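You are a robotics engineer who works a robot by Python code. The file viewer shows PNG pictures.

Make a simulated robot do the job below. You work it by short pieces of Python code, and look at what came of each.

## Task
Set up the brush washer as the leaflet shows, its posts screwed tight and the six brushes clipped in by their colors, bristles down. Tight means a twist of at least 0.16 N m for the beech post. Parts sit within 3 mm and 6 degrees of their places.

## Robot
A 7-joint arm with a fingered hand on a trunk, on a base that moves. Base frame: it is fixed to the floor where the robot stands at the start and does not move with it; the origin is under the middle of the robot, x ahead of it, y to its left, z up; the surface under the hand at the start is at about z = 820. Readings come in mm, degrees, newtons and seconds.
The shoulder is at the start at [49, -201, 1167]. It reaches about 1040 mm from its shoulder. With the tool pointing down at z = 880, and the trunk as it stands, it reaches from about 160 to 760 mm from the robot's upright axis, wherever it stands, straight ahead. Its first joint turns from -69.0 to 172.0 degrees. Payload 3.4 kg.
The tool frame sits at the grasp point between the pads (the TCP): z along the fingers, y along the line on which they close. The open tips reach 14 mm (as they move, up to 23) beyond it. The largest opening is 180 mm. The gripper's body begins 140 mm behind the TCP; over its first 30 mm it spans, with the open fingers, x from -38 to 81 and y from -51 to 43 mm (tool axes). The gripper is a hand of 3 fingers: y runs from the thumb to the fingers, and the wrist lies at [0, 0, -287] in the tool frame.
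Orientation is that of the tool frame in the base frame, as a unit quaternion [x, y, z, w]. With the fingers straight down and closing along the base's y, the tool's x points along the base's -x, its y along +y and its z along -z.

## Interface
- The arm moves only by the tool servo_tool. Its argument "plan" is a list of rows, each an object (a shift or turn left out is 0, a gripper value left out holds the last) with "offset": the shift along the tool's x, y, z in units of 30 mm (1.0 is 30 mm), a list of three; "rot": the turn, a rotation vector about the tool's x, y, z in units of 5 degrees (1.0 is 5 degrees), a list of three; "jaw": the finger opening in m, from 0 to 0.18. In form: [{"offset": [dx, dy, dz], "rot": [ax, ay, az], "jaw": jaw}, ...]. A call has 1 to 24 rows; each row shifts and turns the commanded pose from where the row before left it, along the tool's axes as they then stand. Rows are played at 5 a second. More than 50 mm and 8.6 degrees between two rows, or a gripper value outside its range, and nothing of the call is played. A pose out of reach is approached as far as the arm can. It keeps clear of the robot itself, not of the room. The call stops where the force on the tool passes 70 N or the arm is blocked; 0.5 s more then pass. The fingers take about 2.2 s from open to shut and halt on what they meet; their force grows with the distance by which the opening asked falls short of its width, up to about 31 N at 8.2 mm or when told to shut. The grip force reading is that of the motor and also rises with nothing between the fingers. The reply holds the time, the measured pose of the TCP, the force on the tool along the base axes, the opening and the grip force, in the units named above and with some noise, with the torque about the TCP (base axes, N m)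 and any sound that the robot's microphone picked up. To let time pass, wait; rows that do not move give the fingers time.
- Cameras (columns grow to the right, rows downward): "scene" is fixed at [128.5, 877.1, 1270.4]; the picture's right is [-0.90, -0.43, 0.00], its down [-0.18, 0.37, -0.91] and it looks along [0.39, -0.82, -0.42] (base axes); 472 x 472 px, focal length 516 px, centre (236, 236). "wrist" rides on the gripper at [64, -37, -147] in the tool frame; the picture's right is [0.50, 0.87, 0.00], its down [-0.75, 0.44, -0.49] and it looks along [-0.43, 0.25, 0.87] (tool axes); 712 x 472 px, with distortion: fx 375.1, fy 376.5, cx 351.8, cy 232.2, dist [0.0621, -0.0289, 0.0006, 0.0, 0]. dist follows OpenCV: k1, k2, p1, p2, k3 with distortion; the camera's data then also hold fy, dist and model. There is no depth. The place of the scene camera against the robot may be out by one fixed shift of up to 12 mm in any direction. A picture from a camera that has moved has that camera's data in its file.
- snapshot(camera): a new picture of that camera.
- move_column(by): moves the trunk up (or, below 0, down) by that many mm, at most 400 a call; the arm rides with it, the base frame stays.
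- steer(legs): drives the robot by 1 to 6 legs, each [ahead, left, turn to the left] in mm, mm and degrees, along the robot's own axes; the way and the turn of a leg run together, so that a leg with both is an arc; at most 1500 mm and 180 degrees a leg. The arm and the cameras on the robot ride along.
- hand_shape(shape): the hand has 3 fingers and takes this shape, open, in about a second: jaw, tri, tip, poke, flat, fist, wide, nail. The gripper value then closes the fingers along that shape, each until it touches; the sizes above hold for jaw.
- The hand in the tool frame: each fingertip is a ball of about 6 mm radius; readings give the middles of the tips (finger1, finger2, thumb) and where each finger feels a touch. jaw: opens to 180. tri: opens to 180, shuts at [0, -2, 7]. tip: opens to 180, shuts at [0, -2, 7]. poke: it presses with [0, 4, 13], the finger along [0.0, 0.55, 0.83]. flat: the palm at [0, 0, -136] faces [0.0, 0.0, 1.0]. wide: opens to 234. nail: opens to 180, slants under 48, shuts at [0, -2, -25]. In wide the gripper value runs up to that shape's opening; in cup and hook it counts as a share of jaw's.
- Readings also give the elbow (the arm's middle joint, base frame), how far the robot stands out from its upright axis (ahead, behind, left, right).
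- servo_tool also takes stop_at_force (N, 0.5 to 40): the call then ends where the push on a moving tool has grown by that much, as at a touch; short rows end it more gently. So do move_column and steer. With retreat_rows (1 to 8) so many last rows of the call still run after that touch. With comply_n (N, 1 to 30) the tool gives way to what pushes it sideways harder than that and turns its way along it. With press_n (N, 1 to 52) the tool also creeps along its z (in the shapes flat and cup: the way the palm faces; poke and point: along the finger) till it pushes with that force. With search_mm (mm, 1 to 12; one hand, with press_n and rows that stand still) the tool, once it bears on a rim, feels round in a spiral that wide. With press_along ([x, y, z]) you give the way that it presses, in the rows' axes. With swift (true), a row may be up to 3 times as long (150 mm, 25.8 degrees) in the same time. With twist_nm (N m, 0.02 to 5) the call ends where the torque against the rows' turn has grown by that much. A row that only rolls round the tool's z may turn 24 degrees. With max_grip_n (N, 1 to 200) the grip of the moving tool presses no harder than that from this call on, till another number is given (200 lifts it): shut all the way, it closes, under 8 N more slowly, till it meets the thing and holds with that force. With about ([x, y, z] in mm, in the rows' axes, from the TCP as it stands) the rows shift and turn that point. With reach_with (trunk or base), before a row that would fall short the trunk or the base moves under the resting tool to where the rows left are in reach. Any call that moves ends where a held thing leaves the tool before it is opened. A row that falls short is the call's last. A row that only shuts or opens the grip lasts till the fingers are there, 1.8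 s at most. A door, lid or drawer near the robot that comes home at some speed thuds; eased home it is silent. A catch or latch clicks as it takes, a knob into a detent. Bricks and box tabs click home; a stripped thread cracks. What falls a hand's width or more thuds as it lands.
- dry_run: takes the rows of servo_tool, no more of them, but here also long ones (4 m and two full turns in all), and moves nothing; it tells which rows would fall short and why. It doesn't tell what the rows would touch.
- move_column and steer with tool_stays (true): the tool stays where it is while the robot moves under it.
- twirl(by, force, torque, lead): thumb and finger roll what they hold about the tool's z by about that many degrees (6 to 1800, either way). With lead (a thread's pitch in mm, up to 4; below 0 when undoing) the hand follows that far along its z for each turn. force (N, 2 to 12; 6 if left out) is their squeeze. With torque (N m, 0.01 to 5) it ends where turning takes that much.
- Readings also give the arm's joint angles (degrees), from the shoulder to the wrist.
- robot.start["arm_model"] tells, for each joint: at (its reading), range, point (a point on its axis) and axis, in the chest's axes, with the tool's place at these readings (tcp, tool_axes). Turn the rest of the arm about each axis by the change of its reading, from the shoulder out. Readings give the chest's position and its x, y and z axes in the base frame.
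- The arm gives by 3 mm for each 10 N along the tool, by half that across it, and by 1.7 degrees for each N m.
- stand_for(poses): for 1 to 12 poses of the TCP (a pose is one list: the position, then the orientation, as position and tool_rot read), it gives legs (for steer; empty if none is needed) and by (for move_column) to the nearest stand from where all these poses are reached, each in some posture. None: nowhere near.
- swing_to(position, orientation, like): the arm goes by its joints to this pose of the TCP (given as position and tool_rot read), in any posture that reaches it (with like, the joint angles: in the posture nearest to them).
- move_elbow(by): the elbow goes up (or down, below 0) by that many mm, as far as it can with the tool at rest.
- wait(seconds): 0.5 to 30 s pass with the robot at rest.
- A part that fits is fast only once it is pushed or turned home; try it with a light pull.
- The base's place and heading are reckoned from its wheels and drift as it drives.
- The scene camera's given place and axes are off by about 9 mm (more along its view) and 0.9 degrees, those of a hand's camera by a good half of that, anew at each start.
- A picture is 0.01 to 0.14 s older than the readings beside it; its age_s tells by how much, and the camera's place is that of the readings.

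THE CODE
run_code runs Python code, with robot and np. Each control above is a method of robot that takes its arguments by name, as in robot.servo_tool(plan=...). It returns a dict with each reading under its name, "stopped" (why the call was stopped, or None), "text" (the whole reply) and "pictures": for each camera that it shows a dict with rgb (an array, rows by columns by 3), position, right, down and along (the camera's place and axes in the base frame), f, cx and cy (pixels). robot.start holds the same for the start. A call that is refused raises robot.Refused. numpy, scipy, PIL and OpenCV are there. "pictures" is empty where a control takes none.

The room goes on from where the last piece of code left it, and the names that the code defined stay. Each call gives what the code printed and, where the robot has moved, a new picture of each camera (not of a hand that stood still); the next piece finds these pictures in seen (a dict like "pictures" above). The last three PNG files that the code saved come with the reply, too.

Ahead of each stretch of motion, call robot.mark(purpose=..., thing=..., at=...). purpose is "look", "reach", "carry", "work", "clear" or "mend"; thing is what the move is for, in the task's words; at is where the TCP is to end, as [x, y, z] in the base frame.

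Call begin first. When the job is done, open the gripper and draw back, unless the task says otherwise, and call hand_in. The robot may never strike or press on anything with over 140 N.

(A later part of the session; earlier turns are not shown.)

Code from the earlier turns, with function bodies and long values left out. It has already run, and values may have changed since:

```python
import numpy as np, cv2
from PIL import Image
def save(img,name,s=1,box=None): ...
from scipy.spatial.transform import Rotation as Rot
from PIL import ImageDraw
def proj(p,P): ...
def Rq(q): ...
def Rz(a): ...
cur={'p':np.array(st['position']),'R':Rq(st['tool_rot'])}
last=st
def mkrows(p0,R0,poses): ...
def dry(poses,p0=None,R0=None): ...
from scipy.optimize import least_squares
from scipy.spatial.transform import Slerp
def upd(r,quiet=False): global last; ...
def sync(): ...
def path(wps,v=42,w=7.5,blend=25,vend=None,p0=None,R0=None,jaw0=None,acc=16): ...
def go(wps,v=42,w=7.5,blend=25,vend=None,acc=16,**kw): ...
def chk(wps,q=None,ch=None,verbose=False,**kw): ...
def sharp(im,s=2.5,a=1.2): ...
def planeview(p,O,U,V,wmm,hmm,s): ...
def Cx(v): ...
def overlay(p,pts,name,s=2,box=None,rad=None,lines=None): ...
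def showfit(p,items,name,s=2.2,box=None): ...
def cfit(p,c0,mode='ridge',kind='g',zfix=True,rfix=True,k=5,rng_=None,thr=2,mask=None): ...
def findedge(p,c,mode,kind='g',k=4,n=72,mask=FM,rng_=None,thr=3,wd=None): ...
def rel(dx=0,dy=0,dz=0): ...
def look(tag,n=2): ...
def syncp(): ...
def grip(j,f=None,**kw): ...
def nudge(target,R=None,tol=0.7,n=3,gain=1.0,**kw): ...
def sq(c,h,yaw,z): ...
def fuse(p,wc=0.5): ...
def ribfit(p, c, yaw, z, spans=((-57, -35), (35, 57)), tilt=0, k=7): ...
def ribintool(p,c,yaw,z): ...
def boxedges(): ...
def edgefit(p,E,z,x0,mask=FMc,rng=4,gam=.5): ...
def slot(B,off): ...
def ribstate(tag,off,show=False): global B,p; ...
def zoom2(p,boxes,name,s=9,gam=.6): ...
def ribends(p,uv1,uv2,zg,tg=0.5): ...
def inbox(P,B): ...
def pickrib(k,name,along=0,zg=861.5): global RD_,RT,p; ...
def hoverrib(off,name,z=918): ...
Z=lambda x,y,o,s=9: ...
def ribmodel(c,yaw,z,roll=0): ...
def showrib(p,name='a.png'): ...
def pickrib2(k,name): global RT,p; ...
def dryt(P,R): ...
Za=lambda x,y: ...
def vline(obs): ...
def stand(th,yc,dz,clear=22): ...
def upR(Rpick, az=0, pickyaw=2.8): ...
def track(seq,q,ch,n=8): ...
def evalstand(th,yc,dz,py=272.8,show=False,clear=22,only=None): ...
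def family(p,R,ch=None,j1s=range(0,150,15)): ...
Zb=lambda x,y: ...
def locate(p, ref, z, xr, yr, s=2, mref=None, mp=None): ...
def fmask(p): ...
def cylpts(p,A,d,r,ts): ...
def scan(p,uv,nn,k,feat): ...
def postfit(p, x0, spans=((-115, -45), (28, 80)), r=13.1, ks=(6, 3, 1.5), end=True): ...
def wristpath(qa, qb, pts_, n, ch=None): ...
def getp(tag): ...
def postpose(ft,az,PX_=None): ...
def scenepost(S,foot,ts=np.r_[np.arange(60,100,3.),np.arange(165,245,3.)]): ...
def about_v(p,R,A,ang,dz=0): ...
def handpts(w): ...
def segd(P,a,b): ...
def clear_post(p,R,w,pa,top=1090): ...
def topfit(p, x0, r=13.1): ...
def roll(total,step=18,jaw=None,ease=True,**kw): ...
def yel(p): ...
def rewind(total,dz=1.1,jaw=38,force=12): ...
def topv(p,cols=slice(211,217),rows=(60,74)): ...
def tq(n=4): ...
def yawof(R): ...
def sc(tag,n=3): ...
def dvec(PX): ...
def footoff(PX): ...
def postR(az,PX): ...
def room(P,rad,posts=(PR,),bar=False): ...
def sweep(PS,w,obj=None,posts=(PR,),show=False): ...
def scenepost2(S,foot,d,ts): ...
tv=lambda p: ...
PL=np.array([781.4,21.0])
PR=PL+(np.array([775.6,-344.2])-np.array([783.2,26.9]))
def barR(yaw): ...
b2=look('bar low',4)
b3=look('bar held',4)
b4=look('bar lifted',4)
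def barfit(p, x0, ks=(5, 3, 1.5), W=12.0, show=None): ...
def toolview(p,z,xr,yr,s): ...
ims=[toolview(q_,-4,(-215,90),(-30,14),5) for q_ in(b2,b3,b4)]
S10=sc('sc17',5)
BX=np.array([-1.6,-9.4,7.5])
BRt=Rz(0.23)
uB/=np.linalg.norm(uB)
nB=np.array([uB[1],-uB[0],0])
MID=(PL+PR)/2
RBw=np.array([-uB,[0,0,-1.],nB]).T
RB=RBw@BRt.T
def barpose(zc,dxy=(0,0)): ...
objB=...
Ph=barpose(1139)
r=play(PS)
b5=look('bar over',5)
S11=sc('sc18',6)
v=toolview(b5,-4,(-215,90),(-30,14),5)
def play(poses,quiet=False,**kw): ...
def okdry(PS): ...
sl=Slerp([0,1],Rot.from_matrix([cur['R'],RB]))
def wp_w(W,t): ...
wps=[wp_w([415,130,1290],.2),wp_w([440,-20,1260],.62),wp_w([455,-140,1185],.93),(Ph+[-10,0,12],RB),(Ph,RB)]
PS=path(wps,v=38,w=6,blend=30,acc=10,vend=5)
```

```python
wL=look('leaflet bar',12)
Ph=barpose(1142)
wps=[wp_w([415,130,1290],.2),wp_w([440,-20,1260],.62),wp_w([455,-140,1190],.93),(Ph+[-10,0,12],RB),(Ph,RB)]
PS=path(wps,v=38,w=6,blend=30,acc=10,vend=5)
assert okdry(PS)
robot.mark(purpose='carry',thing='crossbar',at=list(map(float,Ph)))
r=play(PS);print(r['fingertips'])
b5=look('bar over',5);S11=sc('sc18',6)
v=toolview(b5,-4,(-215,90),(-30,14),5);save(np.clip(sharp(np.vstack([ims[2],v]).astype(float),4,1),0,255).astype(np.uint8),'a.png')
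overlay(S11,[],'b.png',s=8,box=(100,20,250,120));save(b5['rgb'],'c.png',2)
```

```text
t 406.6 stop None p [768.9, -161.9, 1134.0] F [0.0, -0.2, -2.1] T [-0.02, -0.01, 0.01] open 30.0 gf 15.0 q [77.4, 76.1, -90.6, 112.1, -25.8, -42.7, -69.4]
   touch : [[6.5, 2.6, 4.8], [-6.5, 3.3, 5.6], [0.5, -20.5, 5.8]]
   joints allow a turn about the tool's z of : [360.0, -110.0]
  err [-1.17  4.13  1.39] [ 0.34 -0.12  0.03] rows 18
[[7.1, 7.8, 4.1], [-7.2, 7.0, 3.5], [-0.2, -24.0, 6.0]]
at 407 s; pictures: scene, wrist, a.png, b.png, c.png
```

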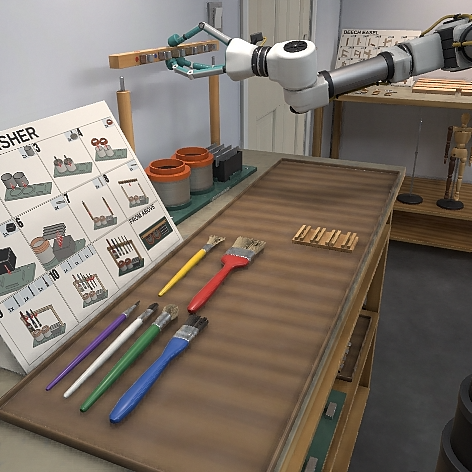

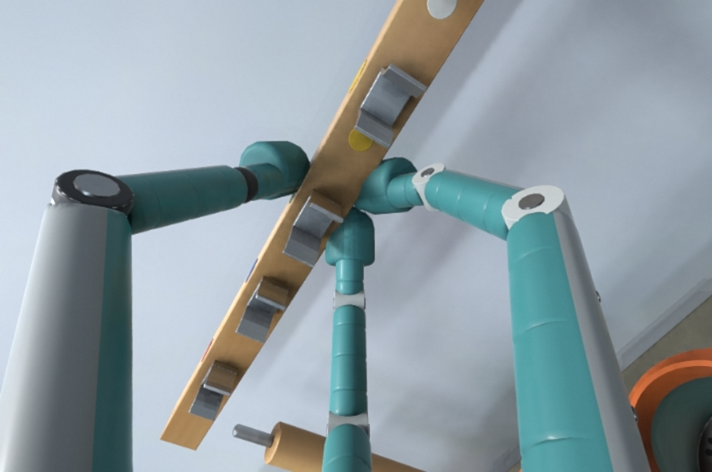

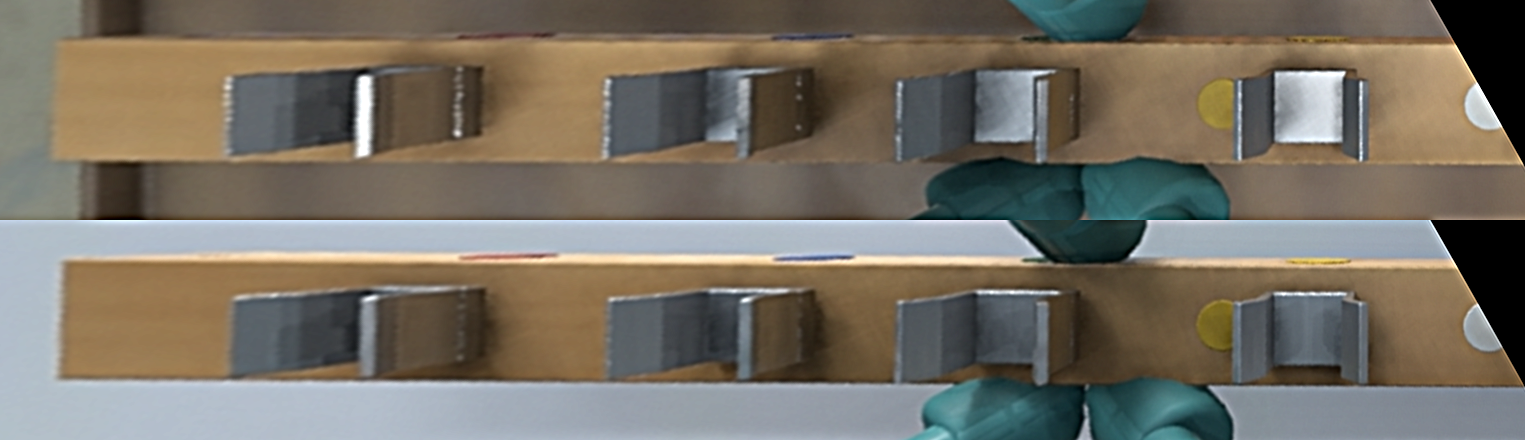

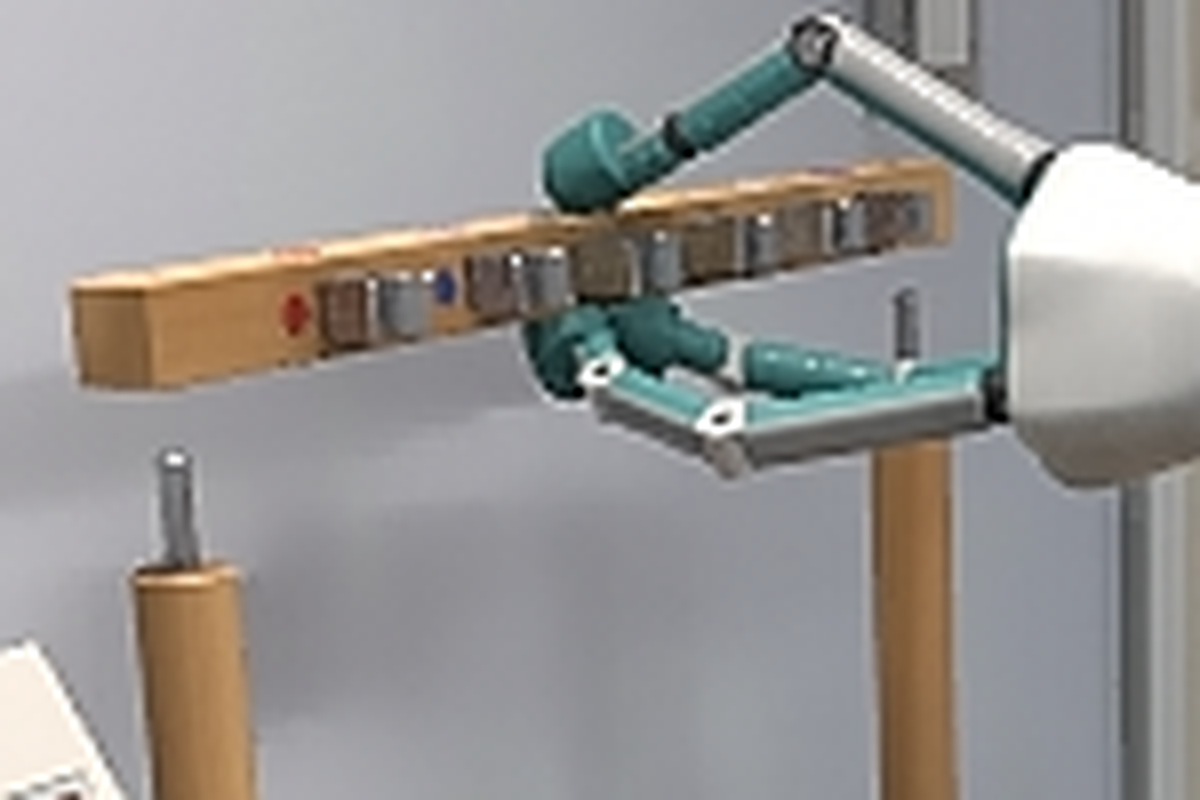

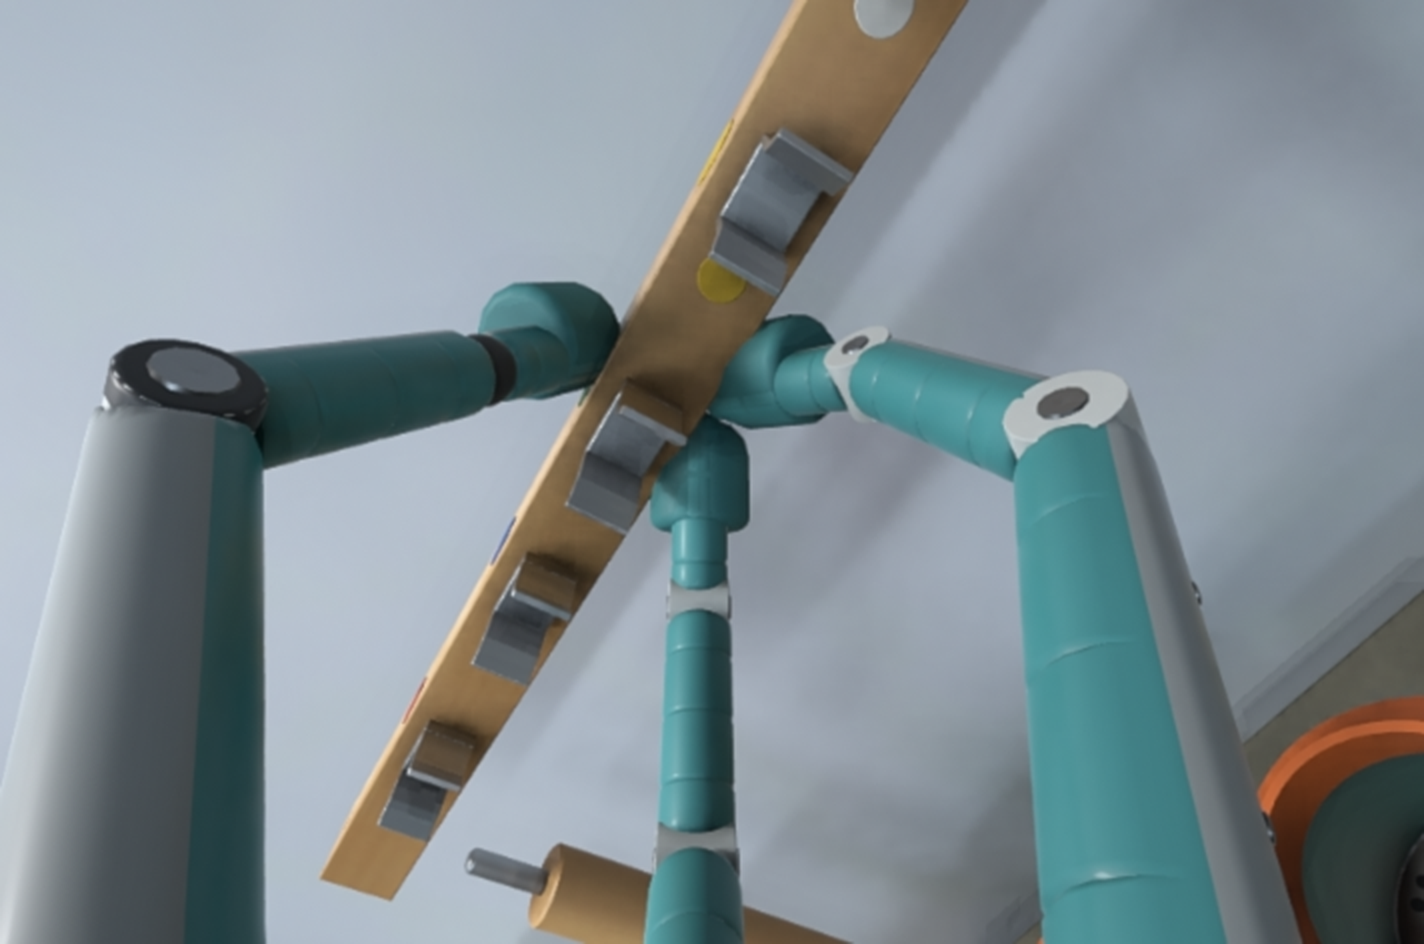

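```python
ZT=1087.4;PINH=29.5
def adj(p,t,rv):
    q=dict(p);M=Rot.from_rotvec(rv,degrees=True).as_matrix();q['position']=p['position']+t
    for k in('right','down','along'): q[k]=M@p[k]
    return q
def seg(a,b,n): return np.linspace(np.array(a,float),np.array(b,float),n)
def barjoint(pw,ps_,c0,show=True,pins=True,ks=(4,2.5,1.5)):
    up=np.array([0,0,1.]);Bw=np.array([uB,nB,up]).T  # bar axes: along (+left), back, up
    def model(x):
        R=Rot.from_rotvec(x[3:6],degrees=True).as_matrix()@Bw;c=c0+x[:3];H=200+x[6];B=lambda l:c+l@R.T
        S=adj(ps_,np.zeros(3),x[7:10]);W=adj(pw,x[10:13],x[13:16]);out=[]
        for l in(seg([H,12,-9],[H,12,9],7),seg([H,-12,-9],[H,-12,9],7),seg([-H,-12,-9],[-H,-12,9],7),seg([H,-9,-12],[H,9,-12],6),seg([H-5,12,12],[40,12,12],20),seg([-60,12,12],[-170,12,12],12),seg([H-5,-12,-12],[60,-12,-12],20),seg([-110,-12,-12],[-H+5,-12,-12],10)): out.append((0,proj(S,B(l))))
        for l in(seg([H-3,-12,12],[25,-12,12],40),seg([-20,-12,12],[-85,-12,12],20),seg([H-3,-12,-12],[160,-12,-12],12),seg([-25,-12,-12],[-85,-12,-12],20),seg([H,-12,-9],[H,-12,9],9),seg([H-3,12,12],[25,12,12],0)):
            if len(l): out.append((1,proj(W,B(l))))
        for cam,C_,P,r_,ts in((0,S,PL,13.1,np.arange(-30,-4,2.)),(0,S,PR,13.1,np.arange(-150,-30,5.)),(1,W,PL,13.1,np.arange(-28,-4,1.5)))+(((0,S,PL,4,np.arange(8,24,2.)),(1,W,PL,4,np.arange(8,24,1.5))) if pins else ()):
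            a,b,_=cylpts(C_,np.r_[P,ZT],up,r_,ts);out+= [(cam,proj(C_,a)),(cam,proj(C_,b))]
        for cam,C_,P in((0,S,PL),(1,W,PL))+(((0,S,PR),) if pins else ()):
            v=C_['position'][:2]-P;v/=np.linalg.norm(v);n=np.array([-v[1],v[0]])
            if pins: out.append((cam,proj(C_,seg(np.r_[P-n*1.2-v*1,ZT+PINH],np.r_[P+n*1.2-v*1,ZT+PINH],4))))
        return out
    feats=[ps_['rgb'].astype(float),pw['rgb'].astype(float)];x=np.zeros(16)
    for k in ks:
        obs=[]
        for cam,uv in model(x):
            t=np.gradient(uv,axis=0);t/=np.linalg.norm(t,axis=1)[:,None];nn=np.c_[t[:,1],-t[:,0]];e,ok=scan(None,uv,nn,k,feats[cam]);obs.append((e,nn,ok))
        def f(x):
            Wc=adj(pw,x[10:13],x[13:16]);Rt=Rot.from_rotvec(x[13:16],degrees=True).as_matrix()@pw['Rt'];tp=Wc['position']-Rt@(pw['Rt'].T@(pw['position']-pw['tp']))
            return np.concatenate([((e-uv)*nn).sum(1)[ok] for (cam,uv),(e,nn,ok) in zip(model(x),obs)]+[(Rt.T@(c0+x[:3]-tp)-BX)*.3,x[3:6]*[.05,.3,.05],x[6:7]*1.,x[7:10]*.3,x[10:13]*.3,x[13:16]*1.5])
        s=least_squares(f,x,loss='cauchy',f_scale=.4);x=s.x
    R=Rot.from_rotvec(x[3:6],degrees=True).as_matrix()@Bw;c=c0+x[:3];hl=c+R@[185.6,0,-12];hr=c+R@[-185.6,0,-12]
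    if show:
        for cam,q_,box,s_,nm in((0,ps_,(100,25,240,115),10,'a.png'),(1,pw,(150,330,330,472),7,'b.png')):
            im=Image.fromarray(q_['rgb']).crop(box);im=im.resize((im.width*s_,im.height*s_),Image.LANCZOS);D=ImageDraw.Draw(im)
            for cm,uv in model(x):
                if cm==cam:
                    for u,v in (uv+.5-box[:2])*s_: D.ellipse([u-1.5,v-1.5,u+1.5,v+1.5],fill=(255,0,0))
            im.save(nm)
    print('x',x,'res',round(float(np.median(np.abs(s.fun))),2));print('left hole - pin top',hl-np.r_[PL,ZT+PINH],'right',hr-np.r_[PR,ZT+PINH])
    return x,hl,hr
c0=b5['tp']+b5['Rt']@BX;print(c0)
SA=np.array([0,0,0.]);
# first put the fixed camera on the two pin tips
tips=np.array([[174/8+99.5,452/8+19.5],[905/8+99.5,288/8+19.5]])
SA=least_squares(lambda rv:np.r_[(proj(adj(S11,0,rv),np.array([np.r_[PL,ZT+PINH],np.r_[PR,ZT+PINH]]))-tips).ravel(),rv*.1],SA).x;print(SA)
xb,hl,hr=barjoint(b5,adj(S11,0,SA),c0)
```

```text
[ 777.28 -161.26 1143.31]
[0.04 0.04 0.12]
x [ 8.66  5.5   3.64 -0.74 11.91  3.03 -0.   -1.77  2.22  0.5   8.36 -7.76  8.51 -1.15  0.03  2.79] res 0.18
left hole - pin top [-4.22  8.5  16.16] right [15.95  8.64 20.47]
at 407 s; pictures: a.png, b.png
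```

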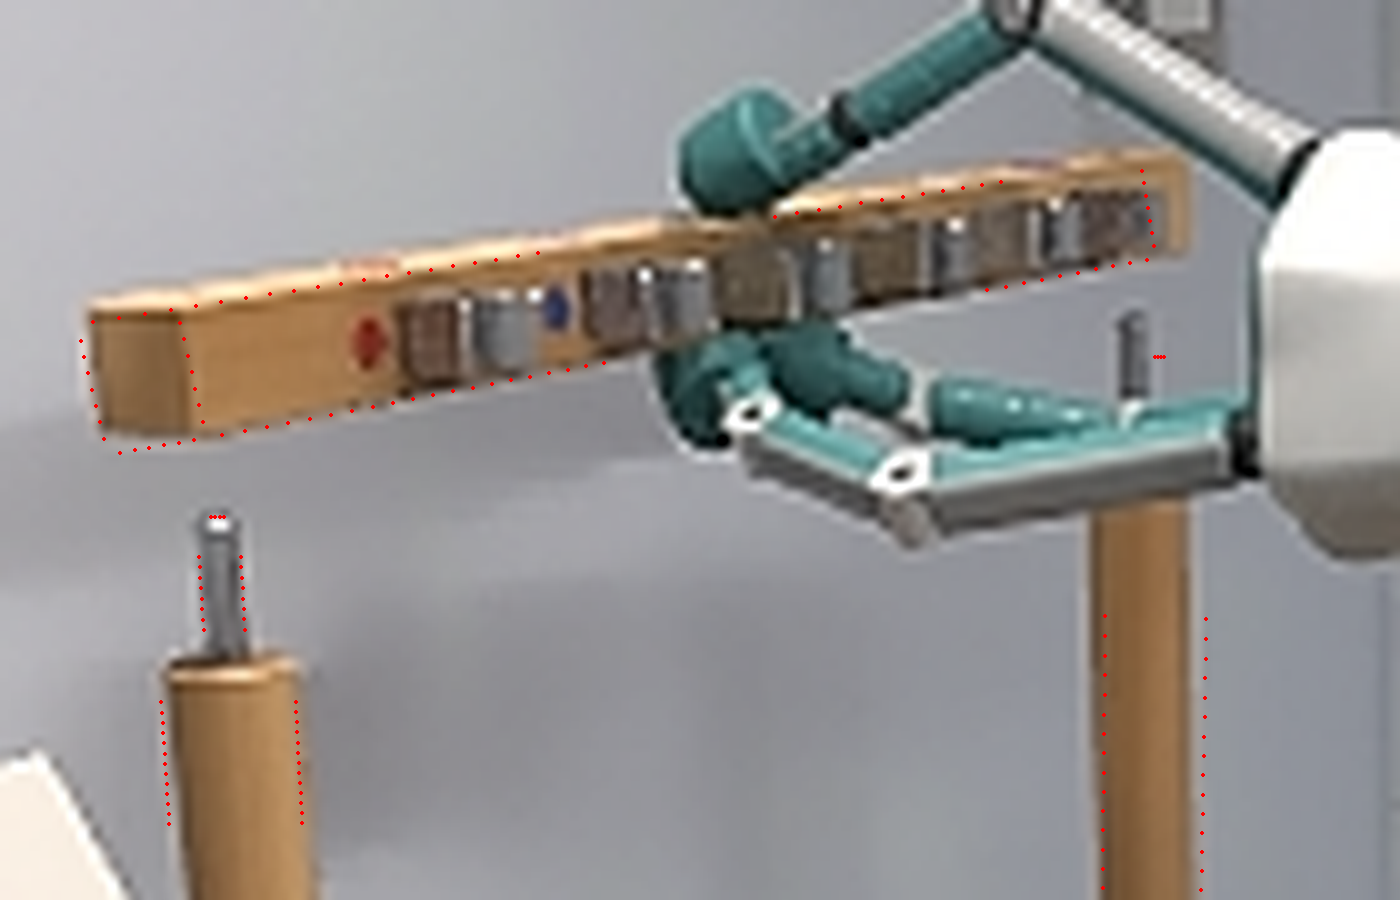

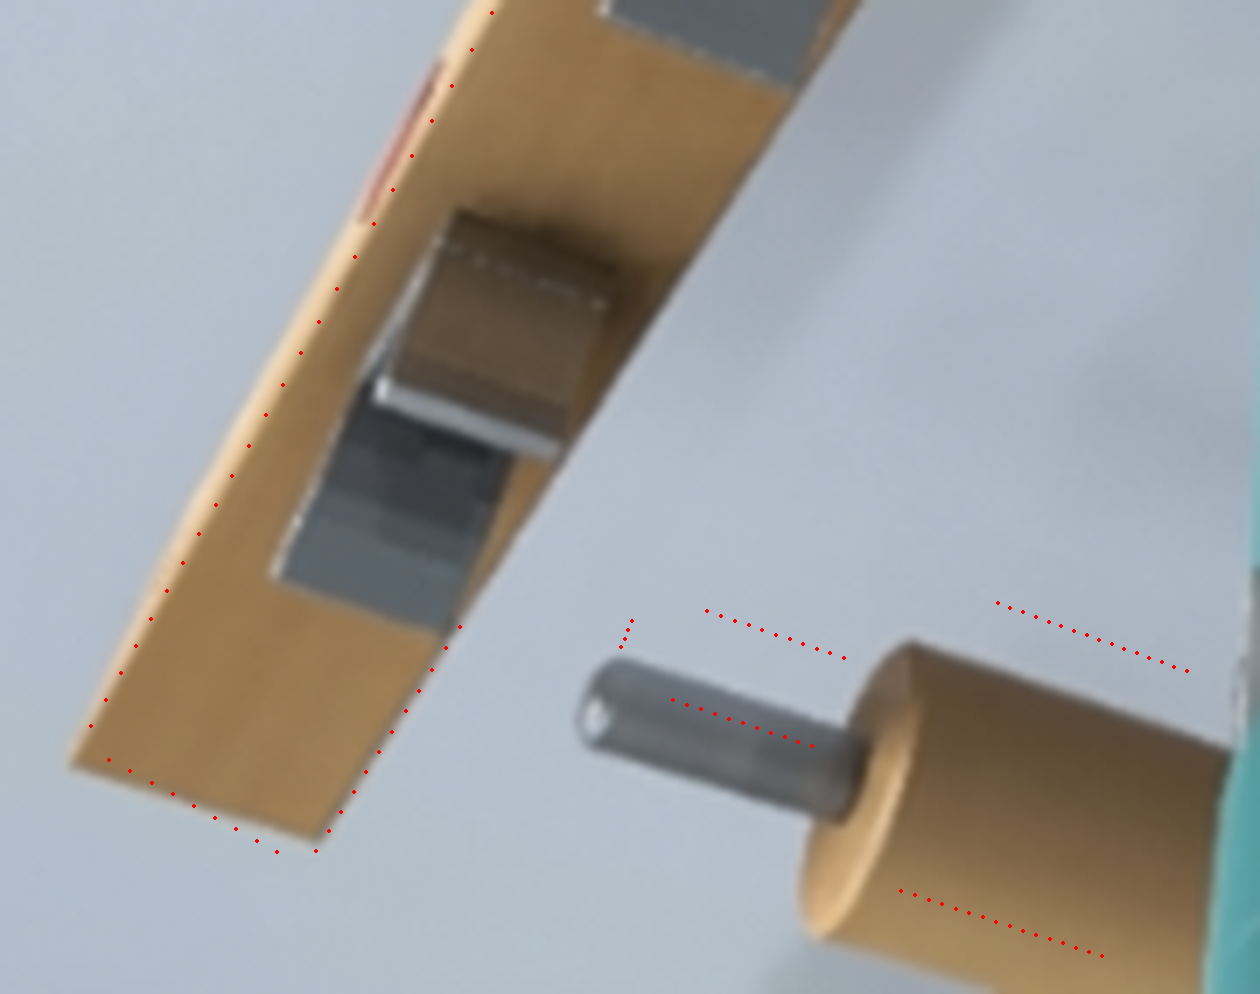

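```python
def barpts(pw,ps_,sc_bar,sc_post,w_bar,w_post):
    up=np.array([0,0,1.]);Bw=np.array([uB,nB,up]).T;c0=pw['tp']+pw['Rt']@BX
    def f(x,pr=False):
        R=Rot.from_rotvec(x[3:6],degrees=True).as_matrix()@Bw;c=c0+x[:3];H=200+x[6];B=lambda l:c+(np.array(l,float)*[H,12,12])@R.T
        S=adj(ps_,x[16:19],x[7:10]);W=adj(pw,x[10:13],x[13:16]);out=[]
        for l,uv in sc_bar: out.append((proj(S,B(l))-uv)/.25)
        for P,uv,wz in sc_post: out.append((proj(S,P)-uv)/.2*[1,wz])
        for l,uv in w_bar: out.append((proj(W,B(l))-uv)/.4)
        for P,uv,wz in w_post: out.append((proj(W,P)-uv)/.4*wz)
        Rt=Rot.from_rotvec(x[13:16],degrees=True).as_matrix()@pw['Rt'];tp=W['position']-Rt@(pw['Rt'].T@(pw['position']-pw['tp']))
        inh=Rt.T@(c-tp);rin=Rot.from_matrix(Rt.T@R@np.array([[-1,0,0],[0,0,1],[0,-1,0.]])).as_rotvec(degrees=True) if False else Rot.from_matrix(Rt.T@np.array([-R[:,0],-R[:,2],R[:,1]]).T).as_rotvec(degrees=True)
        if pr: print('in hand',inh,rin,'res',np.concatenate(out).round(1))
        return np.concatenate(out+[(inh-BX)/[1.5,.5,1],(rin-[0,0,.3])/[1.5,.7,.3],x[6:7]/1.,x[7:10]/.5,x[10:13]/1.5,x[13:16]/.35,x[16:19]/3])
    s=least_squares(f,np.zeros(19));x=s.x;f(x,True)
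    R=Rot.from_rotvec(x[3:6],degrees=True).as_matrix()@Bw;c=c0+x[:3];hl=c+R@[185.6,0,-12];hr=c+R@[-185.6,0,-12]
    print('x',x);print('left hole - pin top',hl-np.r_[PL,ZT+PINH],'right',hr-np.r_[PR,ZT+PINH]);return x,hl,hr
sp=lambda X,Y:np.array([X/10+99.5,Y/10+24.5]);wp_=lambda X,Y:np.array([X/7+149.5,Y/7+329.5])
SCP=[(np.r_[PL,ZT+PINH],sp(217,516),.6),(np.r_[PL,ZT],sp(231,667),.6),(np.r_[PR,ZT+PINH],sp(1131,313),.6),(np.r_[PR,ZT],np.array([908/8+99.5,384/8+19.5]),.6),(np.r_[PR,970],sp(1149,885),0.)]
xb,hl,hr=barpts(b5,adj(S11,0,SA),[((1,1,1),sp(88,310)),((1,-1,1),sp(181,313)),((1,-1,-1),sp(192,437)),((1,1,-1),sp(99,430)),((-1,-1,1),sp(1186,157)),((-1,-1,-1),sp(1190,250))],SCP[:4],
  [((1,-1,1),wp_(72,765)),((1,-1,-1),wp_(319,845))],[(np.r_[PL,ZT+PINH],wp_(590,700),.6),(np.r_[PL,ZT],wp_(860,788),1.)])
```

```text
in hand [-2.05 -9.07  8.1 ] [-0.79 -0.2   0.23] res [-1.8 -1.7  0.4 -1.3  1.7  1.4 -0.3  2.2  0.4 -1.5 -0.   1.3 -1.4 -0.3 -0.3  0.2  0.8 -0.6  0.7  0.4 -1.6  0.3  1.2 -0.6 -1.7 -0.2  1.3  0.1]
x [ 2.31 -2.02  0.3   0.51  0.49 -0.01 -0.39 -0.15  0.14 -0.36  1.31 -1.71 -0.06  0.13 -0.19 -0.28  1.61 11.73  0.06]
left hole - pin top [ 1.94  1.38 16.33] right [ 1.83  1.37 13.08]
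at 407 s; pictures: none, as the robot has not moved
```

```python
def movebar(d,rv=(0,0,0)):
    c=cur['p']+cur['R']@BX;M=Rot.from_rotvec(rv,degrees=True).as_matrix();R=M@cur['R'];return c+np.array(d)-R@BX,R
P_,R_=movebar([-1.9,-1.7,-10],[-.45,-.2,.12])
robot.mark(purpose='carry',thing='crossbar',at=list(map(float,P_)))
r=go([(P_,R_)],v=5,acc=4,vend=2)
b6=look('bar low2',5);S12=sc('sc19',8)
def zz(p,box,s,nm,gam=1):
    im=cv2.resize(p['rgb'][box[1]:box[3],box[0]:box[2]],None,fx=s,fy=s,interpolation=cv2.INTER_CUBIC);save(np.clip((im/255.)**gam*255,0,255).astype(np.uint8),nm)
zz(S12,(100,50,145,100),24,'a.png');zz(S12,(195,35,235,80),24,'b.png');zz(b6,(150,390,290,472),10,'c.png')
```

```text
t 407.6 stop None p [769.9, -165.5, 1125.6] F [0.6, 0.0, -2.2] T [0.02, 0.02, -0.01] open 30.0 gf 15.1 q [76.3, 76.2, -90.6, 111.4, -28.0, -42.5, -67.9]
   touch : [[7.1, 2.6, 4.9], [-7.1, 3.3, 4.4], [-0.7, -21.2, 5.9]]
   joints allow a turn about the tool's z of : [360.0, -110.0]
  err [1.7  2.32 3.01] [ 0.45 -0.15  0.02] rows 3
at 408 s; pictures: scene, wrist, a.png, b.png, c.png
```

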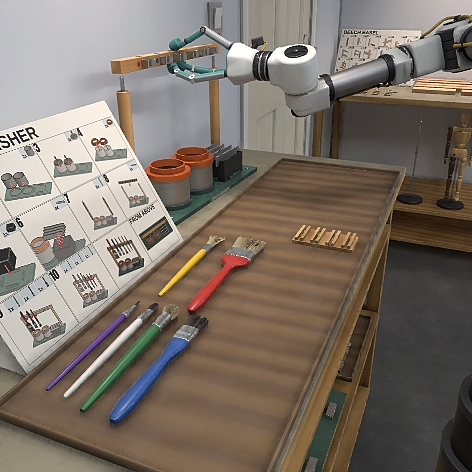

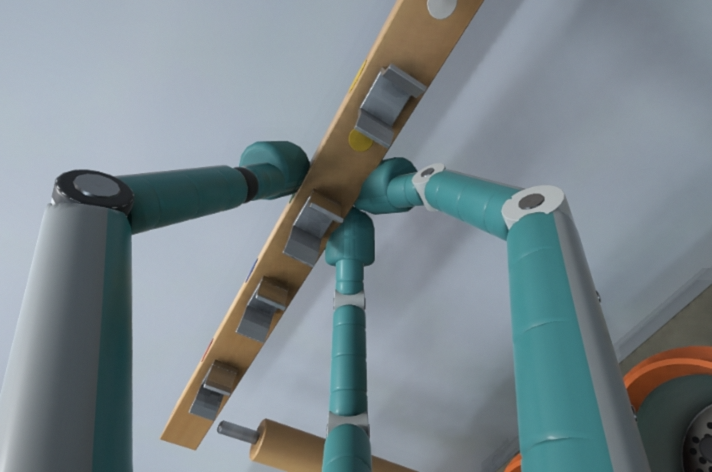

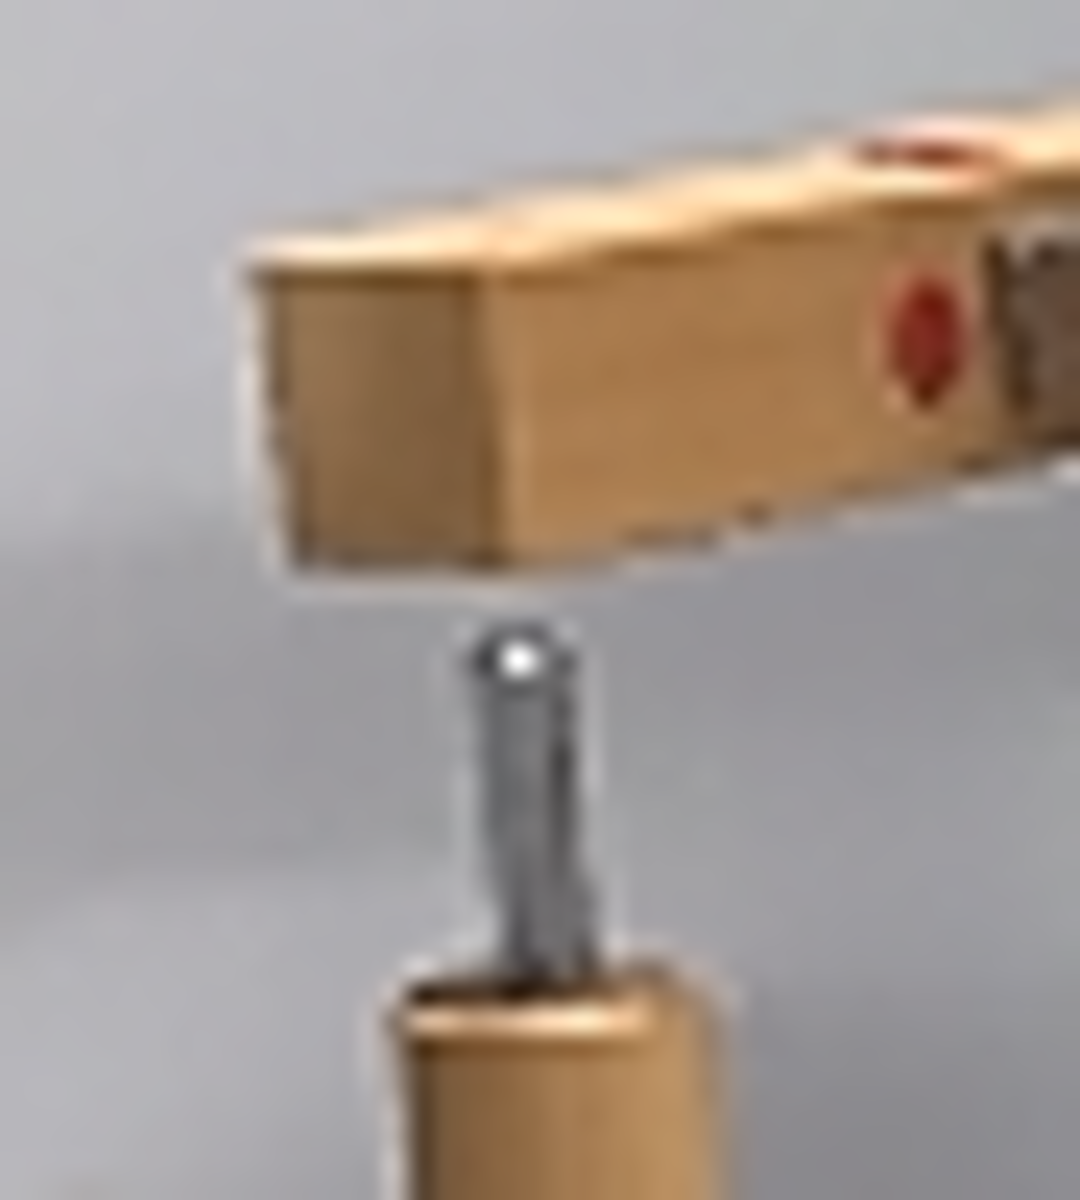

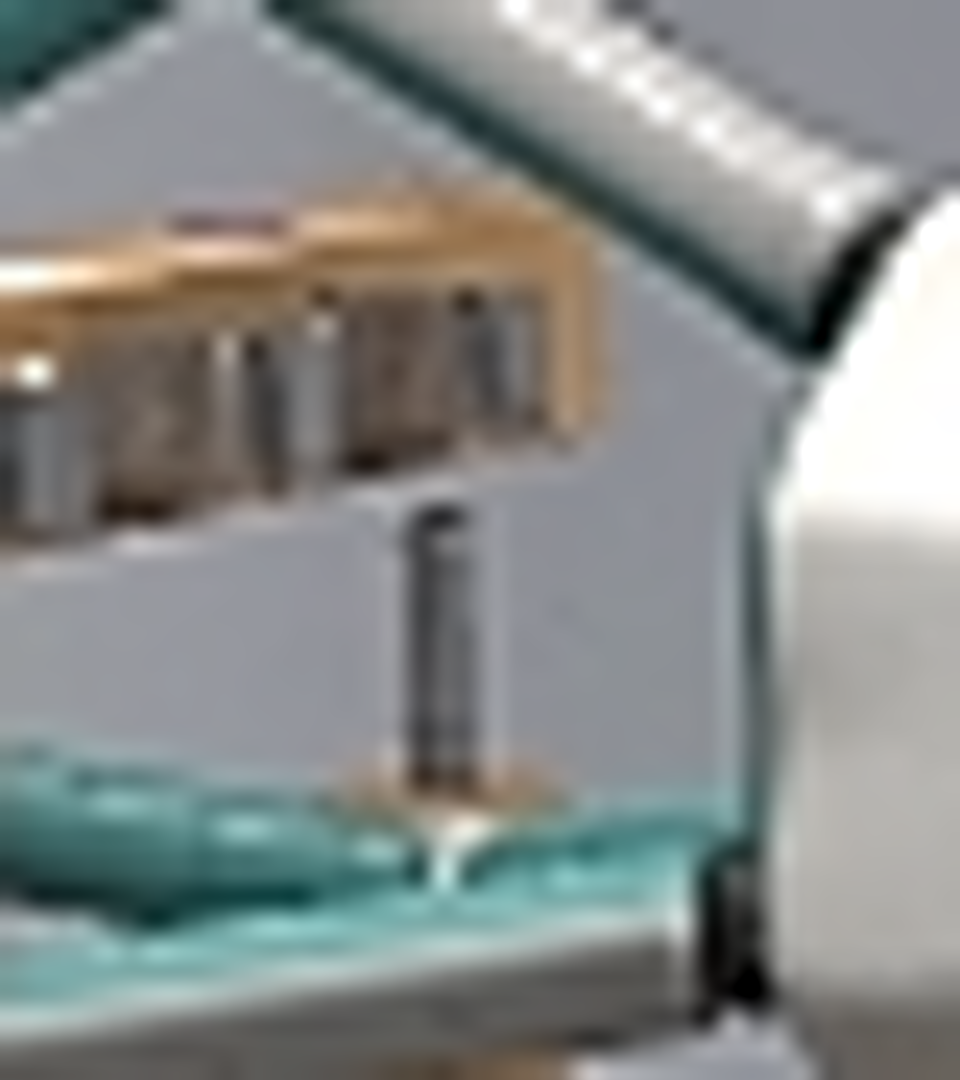

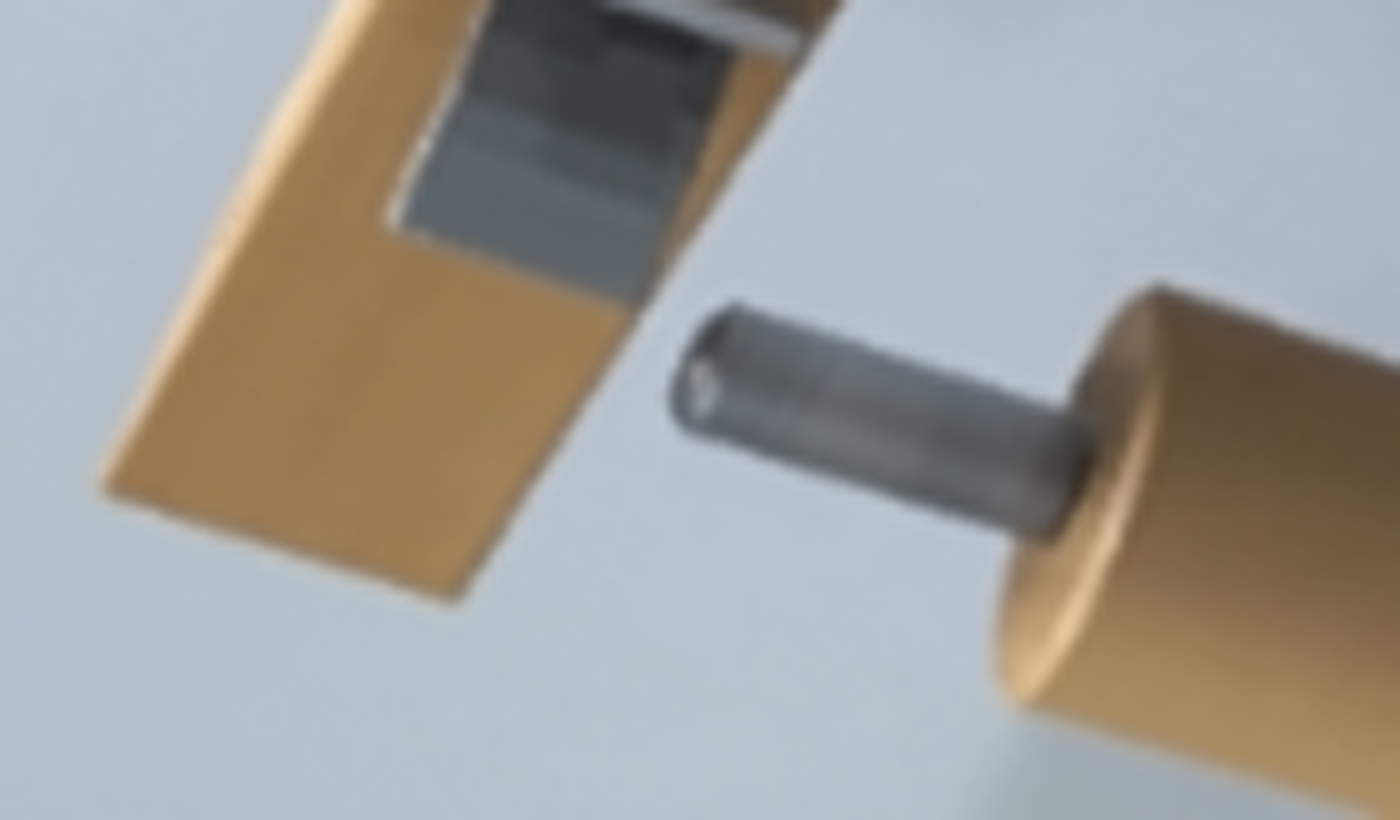

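```python
sl_=lambda X,Y:np.array([X/24+99.5,Y/24+49.5]);sr_=lambda X,Y:np.array([X/24+194.5,Y/24+34.5]);wq=lambda X,Y:np.array([X/10+149.5,Y/10+389.5])
SCP=[(np.r_[PL,ZT+PINH],sl_(519,628),.6),(np.r_[PL,ZT],sl_(554,1000),.6),(np.r_[PR,ZT+PINH],sr_(439,510),.6),(np.r_[PR,ZT],sr_(449,795),.6)]
Sx=adj(S12,np.array([1.6,11.7,0]),SA+xb[7:10])
xb2,hl,hr=barpts(b6,Sx,[((1,1,1),sl_(243,262)),((1,-1,1),sl_(482,270)),((1,-1,-1),sl_(510,585)),((1,1,-1),sl_(274,572)),((-1,-1,1),sr_(594,215)),((-1,-1,-1),sr_(602,440))],SCP,
  [((1,-1,1),wq(100,488)),((1,-1,-1),wq(460,605))],[(np.r_[PL,ZT+PINH],wq(698,365),.6),(np.r_[PL,ZT],wq(1087,495),1.)])
print(b6['tp'])
```

```text
in hand [-1.81 -9.03  7.68] [-1.22  0.01  0.2 ] res [-0.2 -0.1 -0.8  0.2  0.3 -0.5  0.7 -0.5  0.  -1.3 -0.   1.  -0.3  0.9  0.3  0.2  0.2 -0.  -0.1  0.4 -0.2  0.6  0.4 -0.4 -2.2 -0.3  0.9 -0.2]
x [ 1.54 -0.74  0.34  0.2   0.68 -0.08  0.01 -0.06  0.09 -0.    1.03 -0.4  -0.11  0.2  -0.21 -0.22  0.12  0.87  0.34]
left hole - pin top [ 1.17 -1.17  6.39] right [ 0.67 -1.18  5.21]
[ 769.65 -166.52 1124.92]
at 408 s; pictures: none, as the robot has not moved
```

```python
ps=[movebar([-.9*min(1,k/2),1.0*min(1,k/2),-dz],[-.1,-.4*min(1,k/2),.05]) for k,dz in enumerate([1,2.5,4.5,6.5,8.5,10.5,12.5,14.5],1)]
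robot.mark(purpose='carry',thing='crossbar',at=list(map(float,ps[-1][0]-[0,0,22])))
r=play(ps,stop_at_force=3);print(r['fingertips'])
b7=look('bar in1',3);S13=sc('sc20',4);zz(S13,(100,30,240,110),10,'a.png');zz(b7,(150,390,290,472),8,'c.png')
```

```text
t 409.5 stop None p [768.7, -164.1, 1111.5] F [0.8, 1.0, -1.5] T [0.03, 0.02, 0.02] open 30.0 gf 15.4 q [74.4, 75.8, -90.6, 110.4, -31.8, -43.0, -65.1]
   touch : [[7.7, 2.8, 5.2], [-7.2, 2.3, 4.2], [0.0, -21.0, 6.3]]
   joints allow a turn about the tool's z of : [360.0, -120.0]
  err [1.33 2.75 3.46] [ 0.14 -0.26 -0.08] rows 8
[[7.1, 7.8, 4.1], [-7.2, 7.0, 3.5], [-0.2, -24.0, 6.0]]
at 410 s; pictures: scene, wrist, a.png, c.png
```

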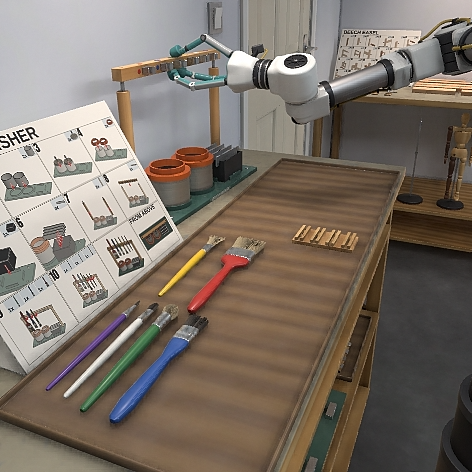

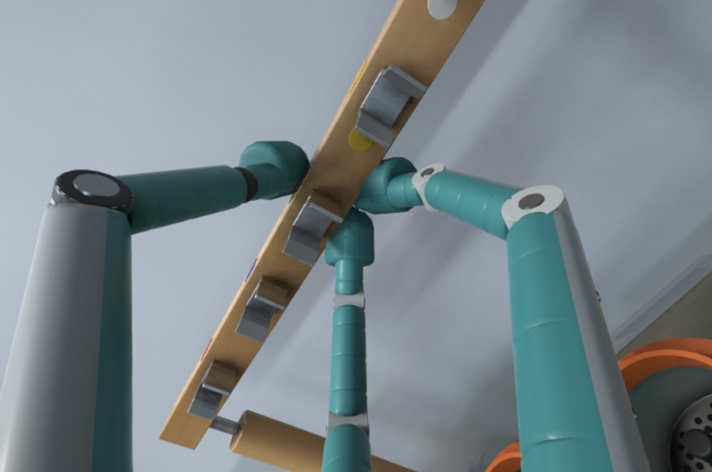

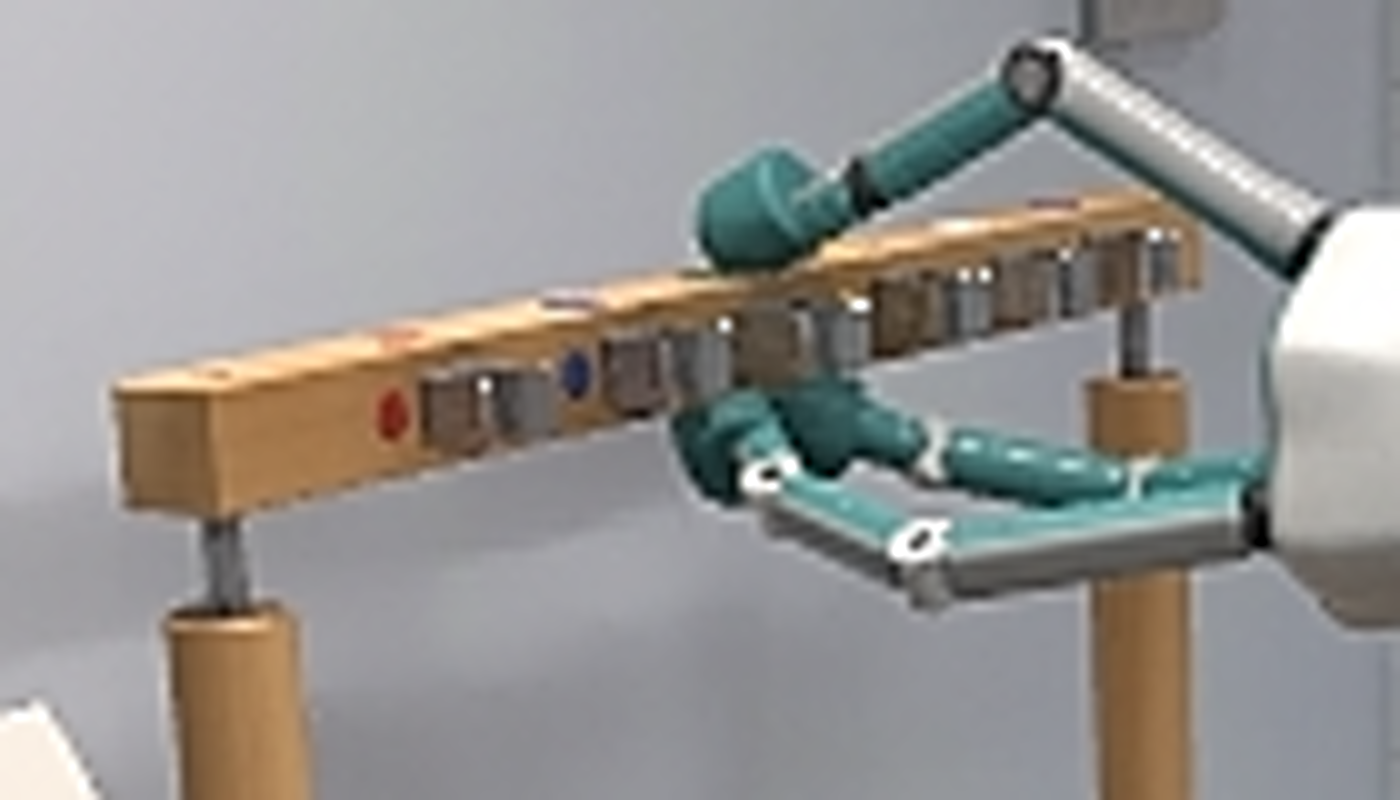

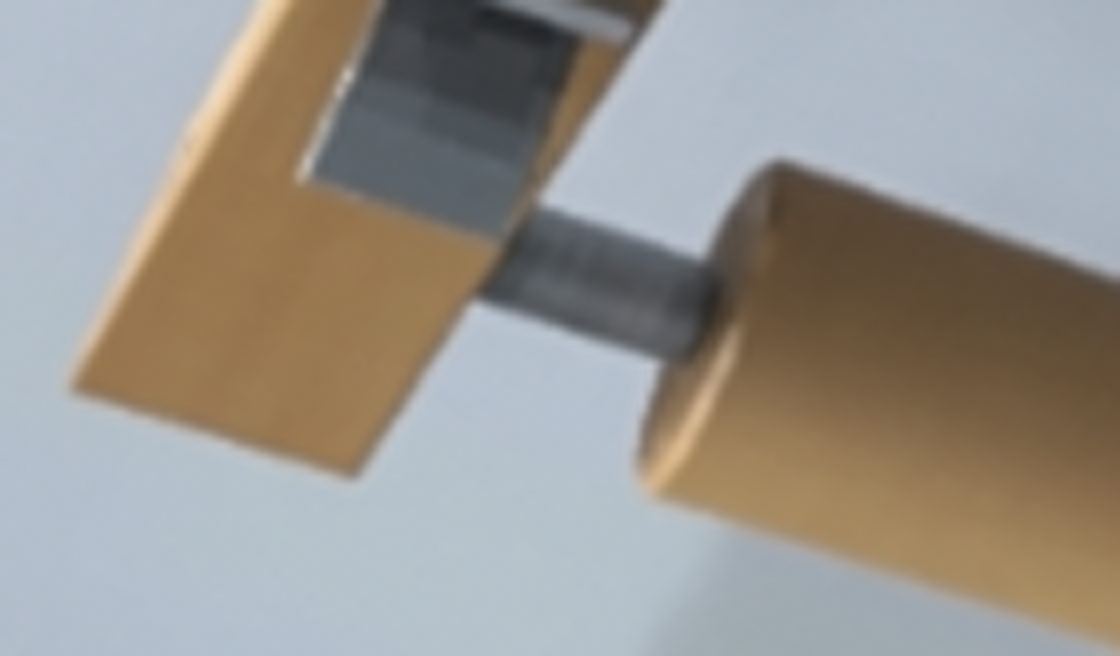

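```python
ps=[movebar([0.2,0.2,-dz]) for dz in (2.5,6,9.5,13,16,18.5,20.5,22,23.5,25,26.5,28)]
r=play(ps,stop_at_force=8);print(r['fingertips'])
b8=look('bar in2',3);S14=sc('sc21',4);zz(S14,(100,30,240,110),10,'a.png');zz(b8,(150,390,290,472),8,'c.png')
```

```text
t 412.7 stop stopped in row 12: the force on the tool changed by as much as was asked; the commanded pose now lies on the row's line, as far along as the tool got p [768.8, -164.7, 1088.0] F [-1.6, 1.3, 1.5] T [0.02, -0.03, -0.01] open 31.0 gf 15.2 q [75.5, 75.2, -94.6, 108.5, -35.8, -43.5, -60.5]
   touch : [[7.0, 1.2, 5.0], [-8.1, 1.6, 5.6], [0.5, -22.4, 6.4]]
   joints allow a turn about the tool's z of : [360.0, -120.0]
   stopped in row 12 : the force on the tool changed by as much as was asked; the commanded pose now lies on the row's line, as far along as the tool got
STOPPED stopped in row 12: the force on the tool changed by as much as was asked; the commanded pose now lies on the row's line, as far along as the tool got
[[7.5, 5.1, 4.1], [-6.9, 4.2, 3.8], [-0.1, -26.3, 5.9]]
at 413 s; pictures: scene, wrist, a.png, c.png
```

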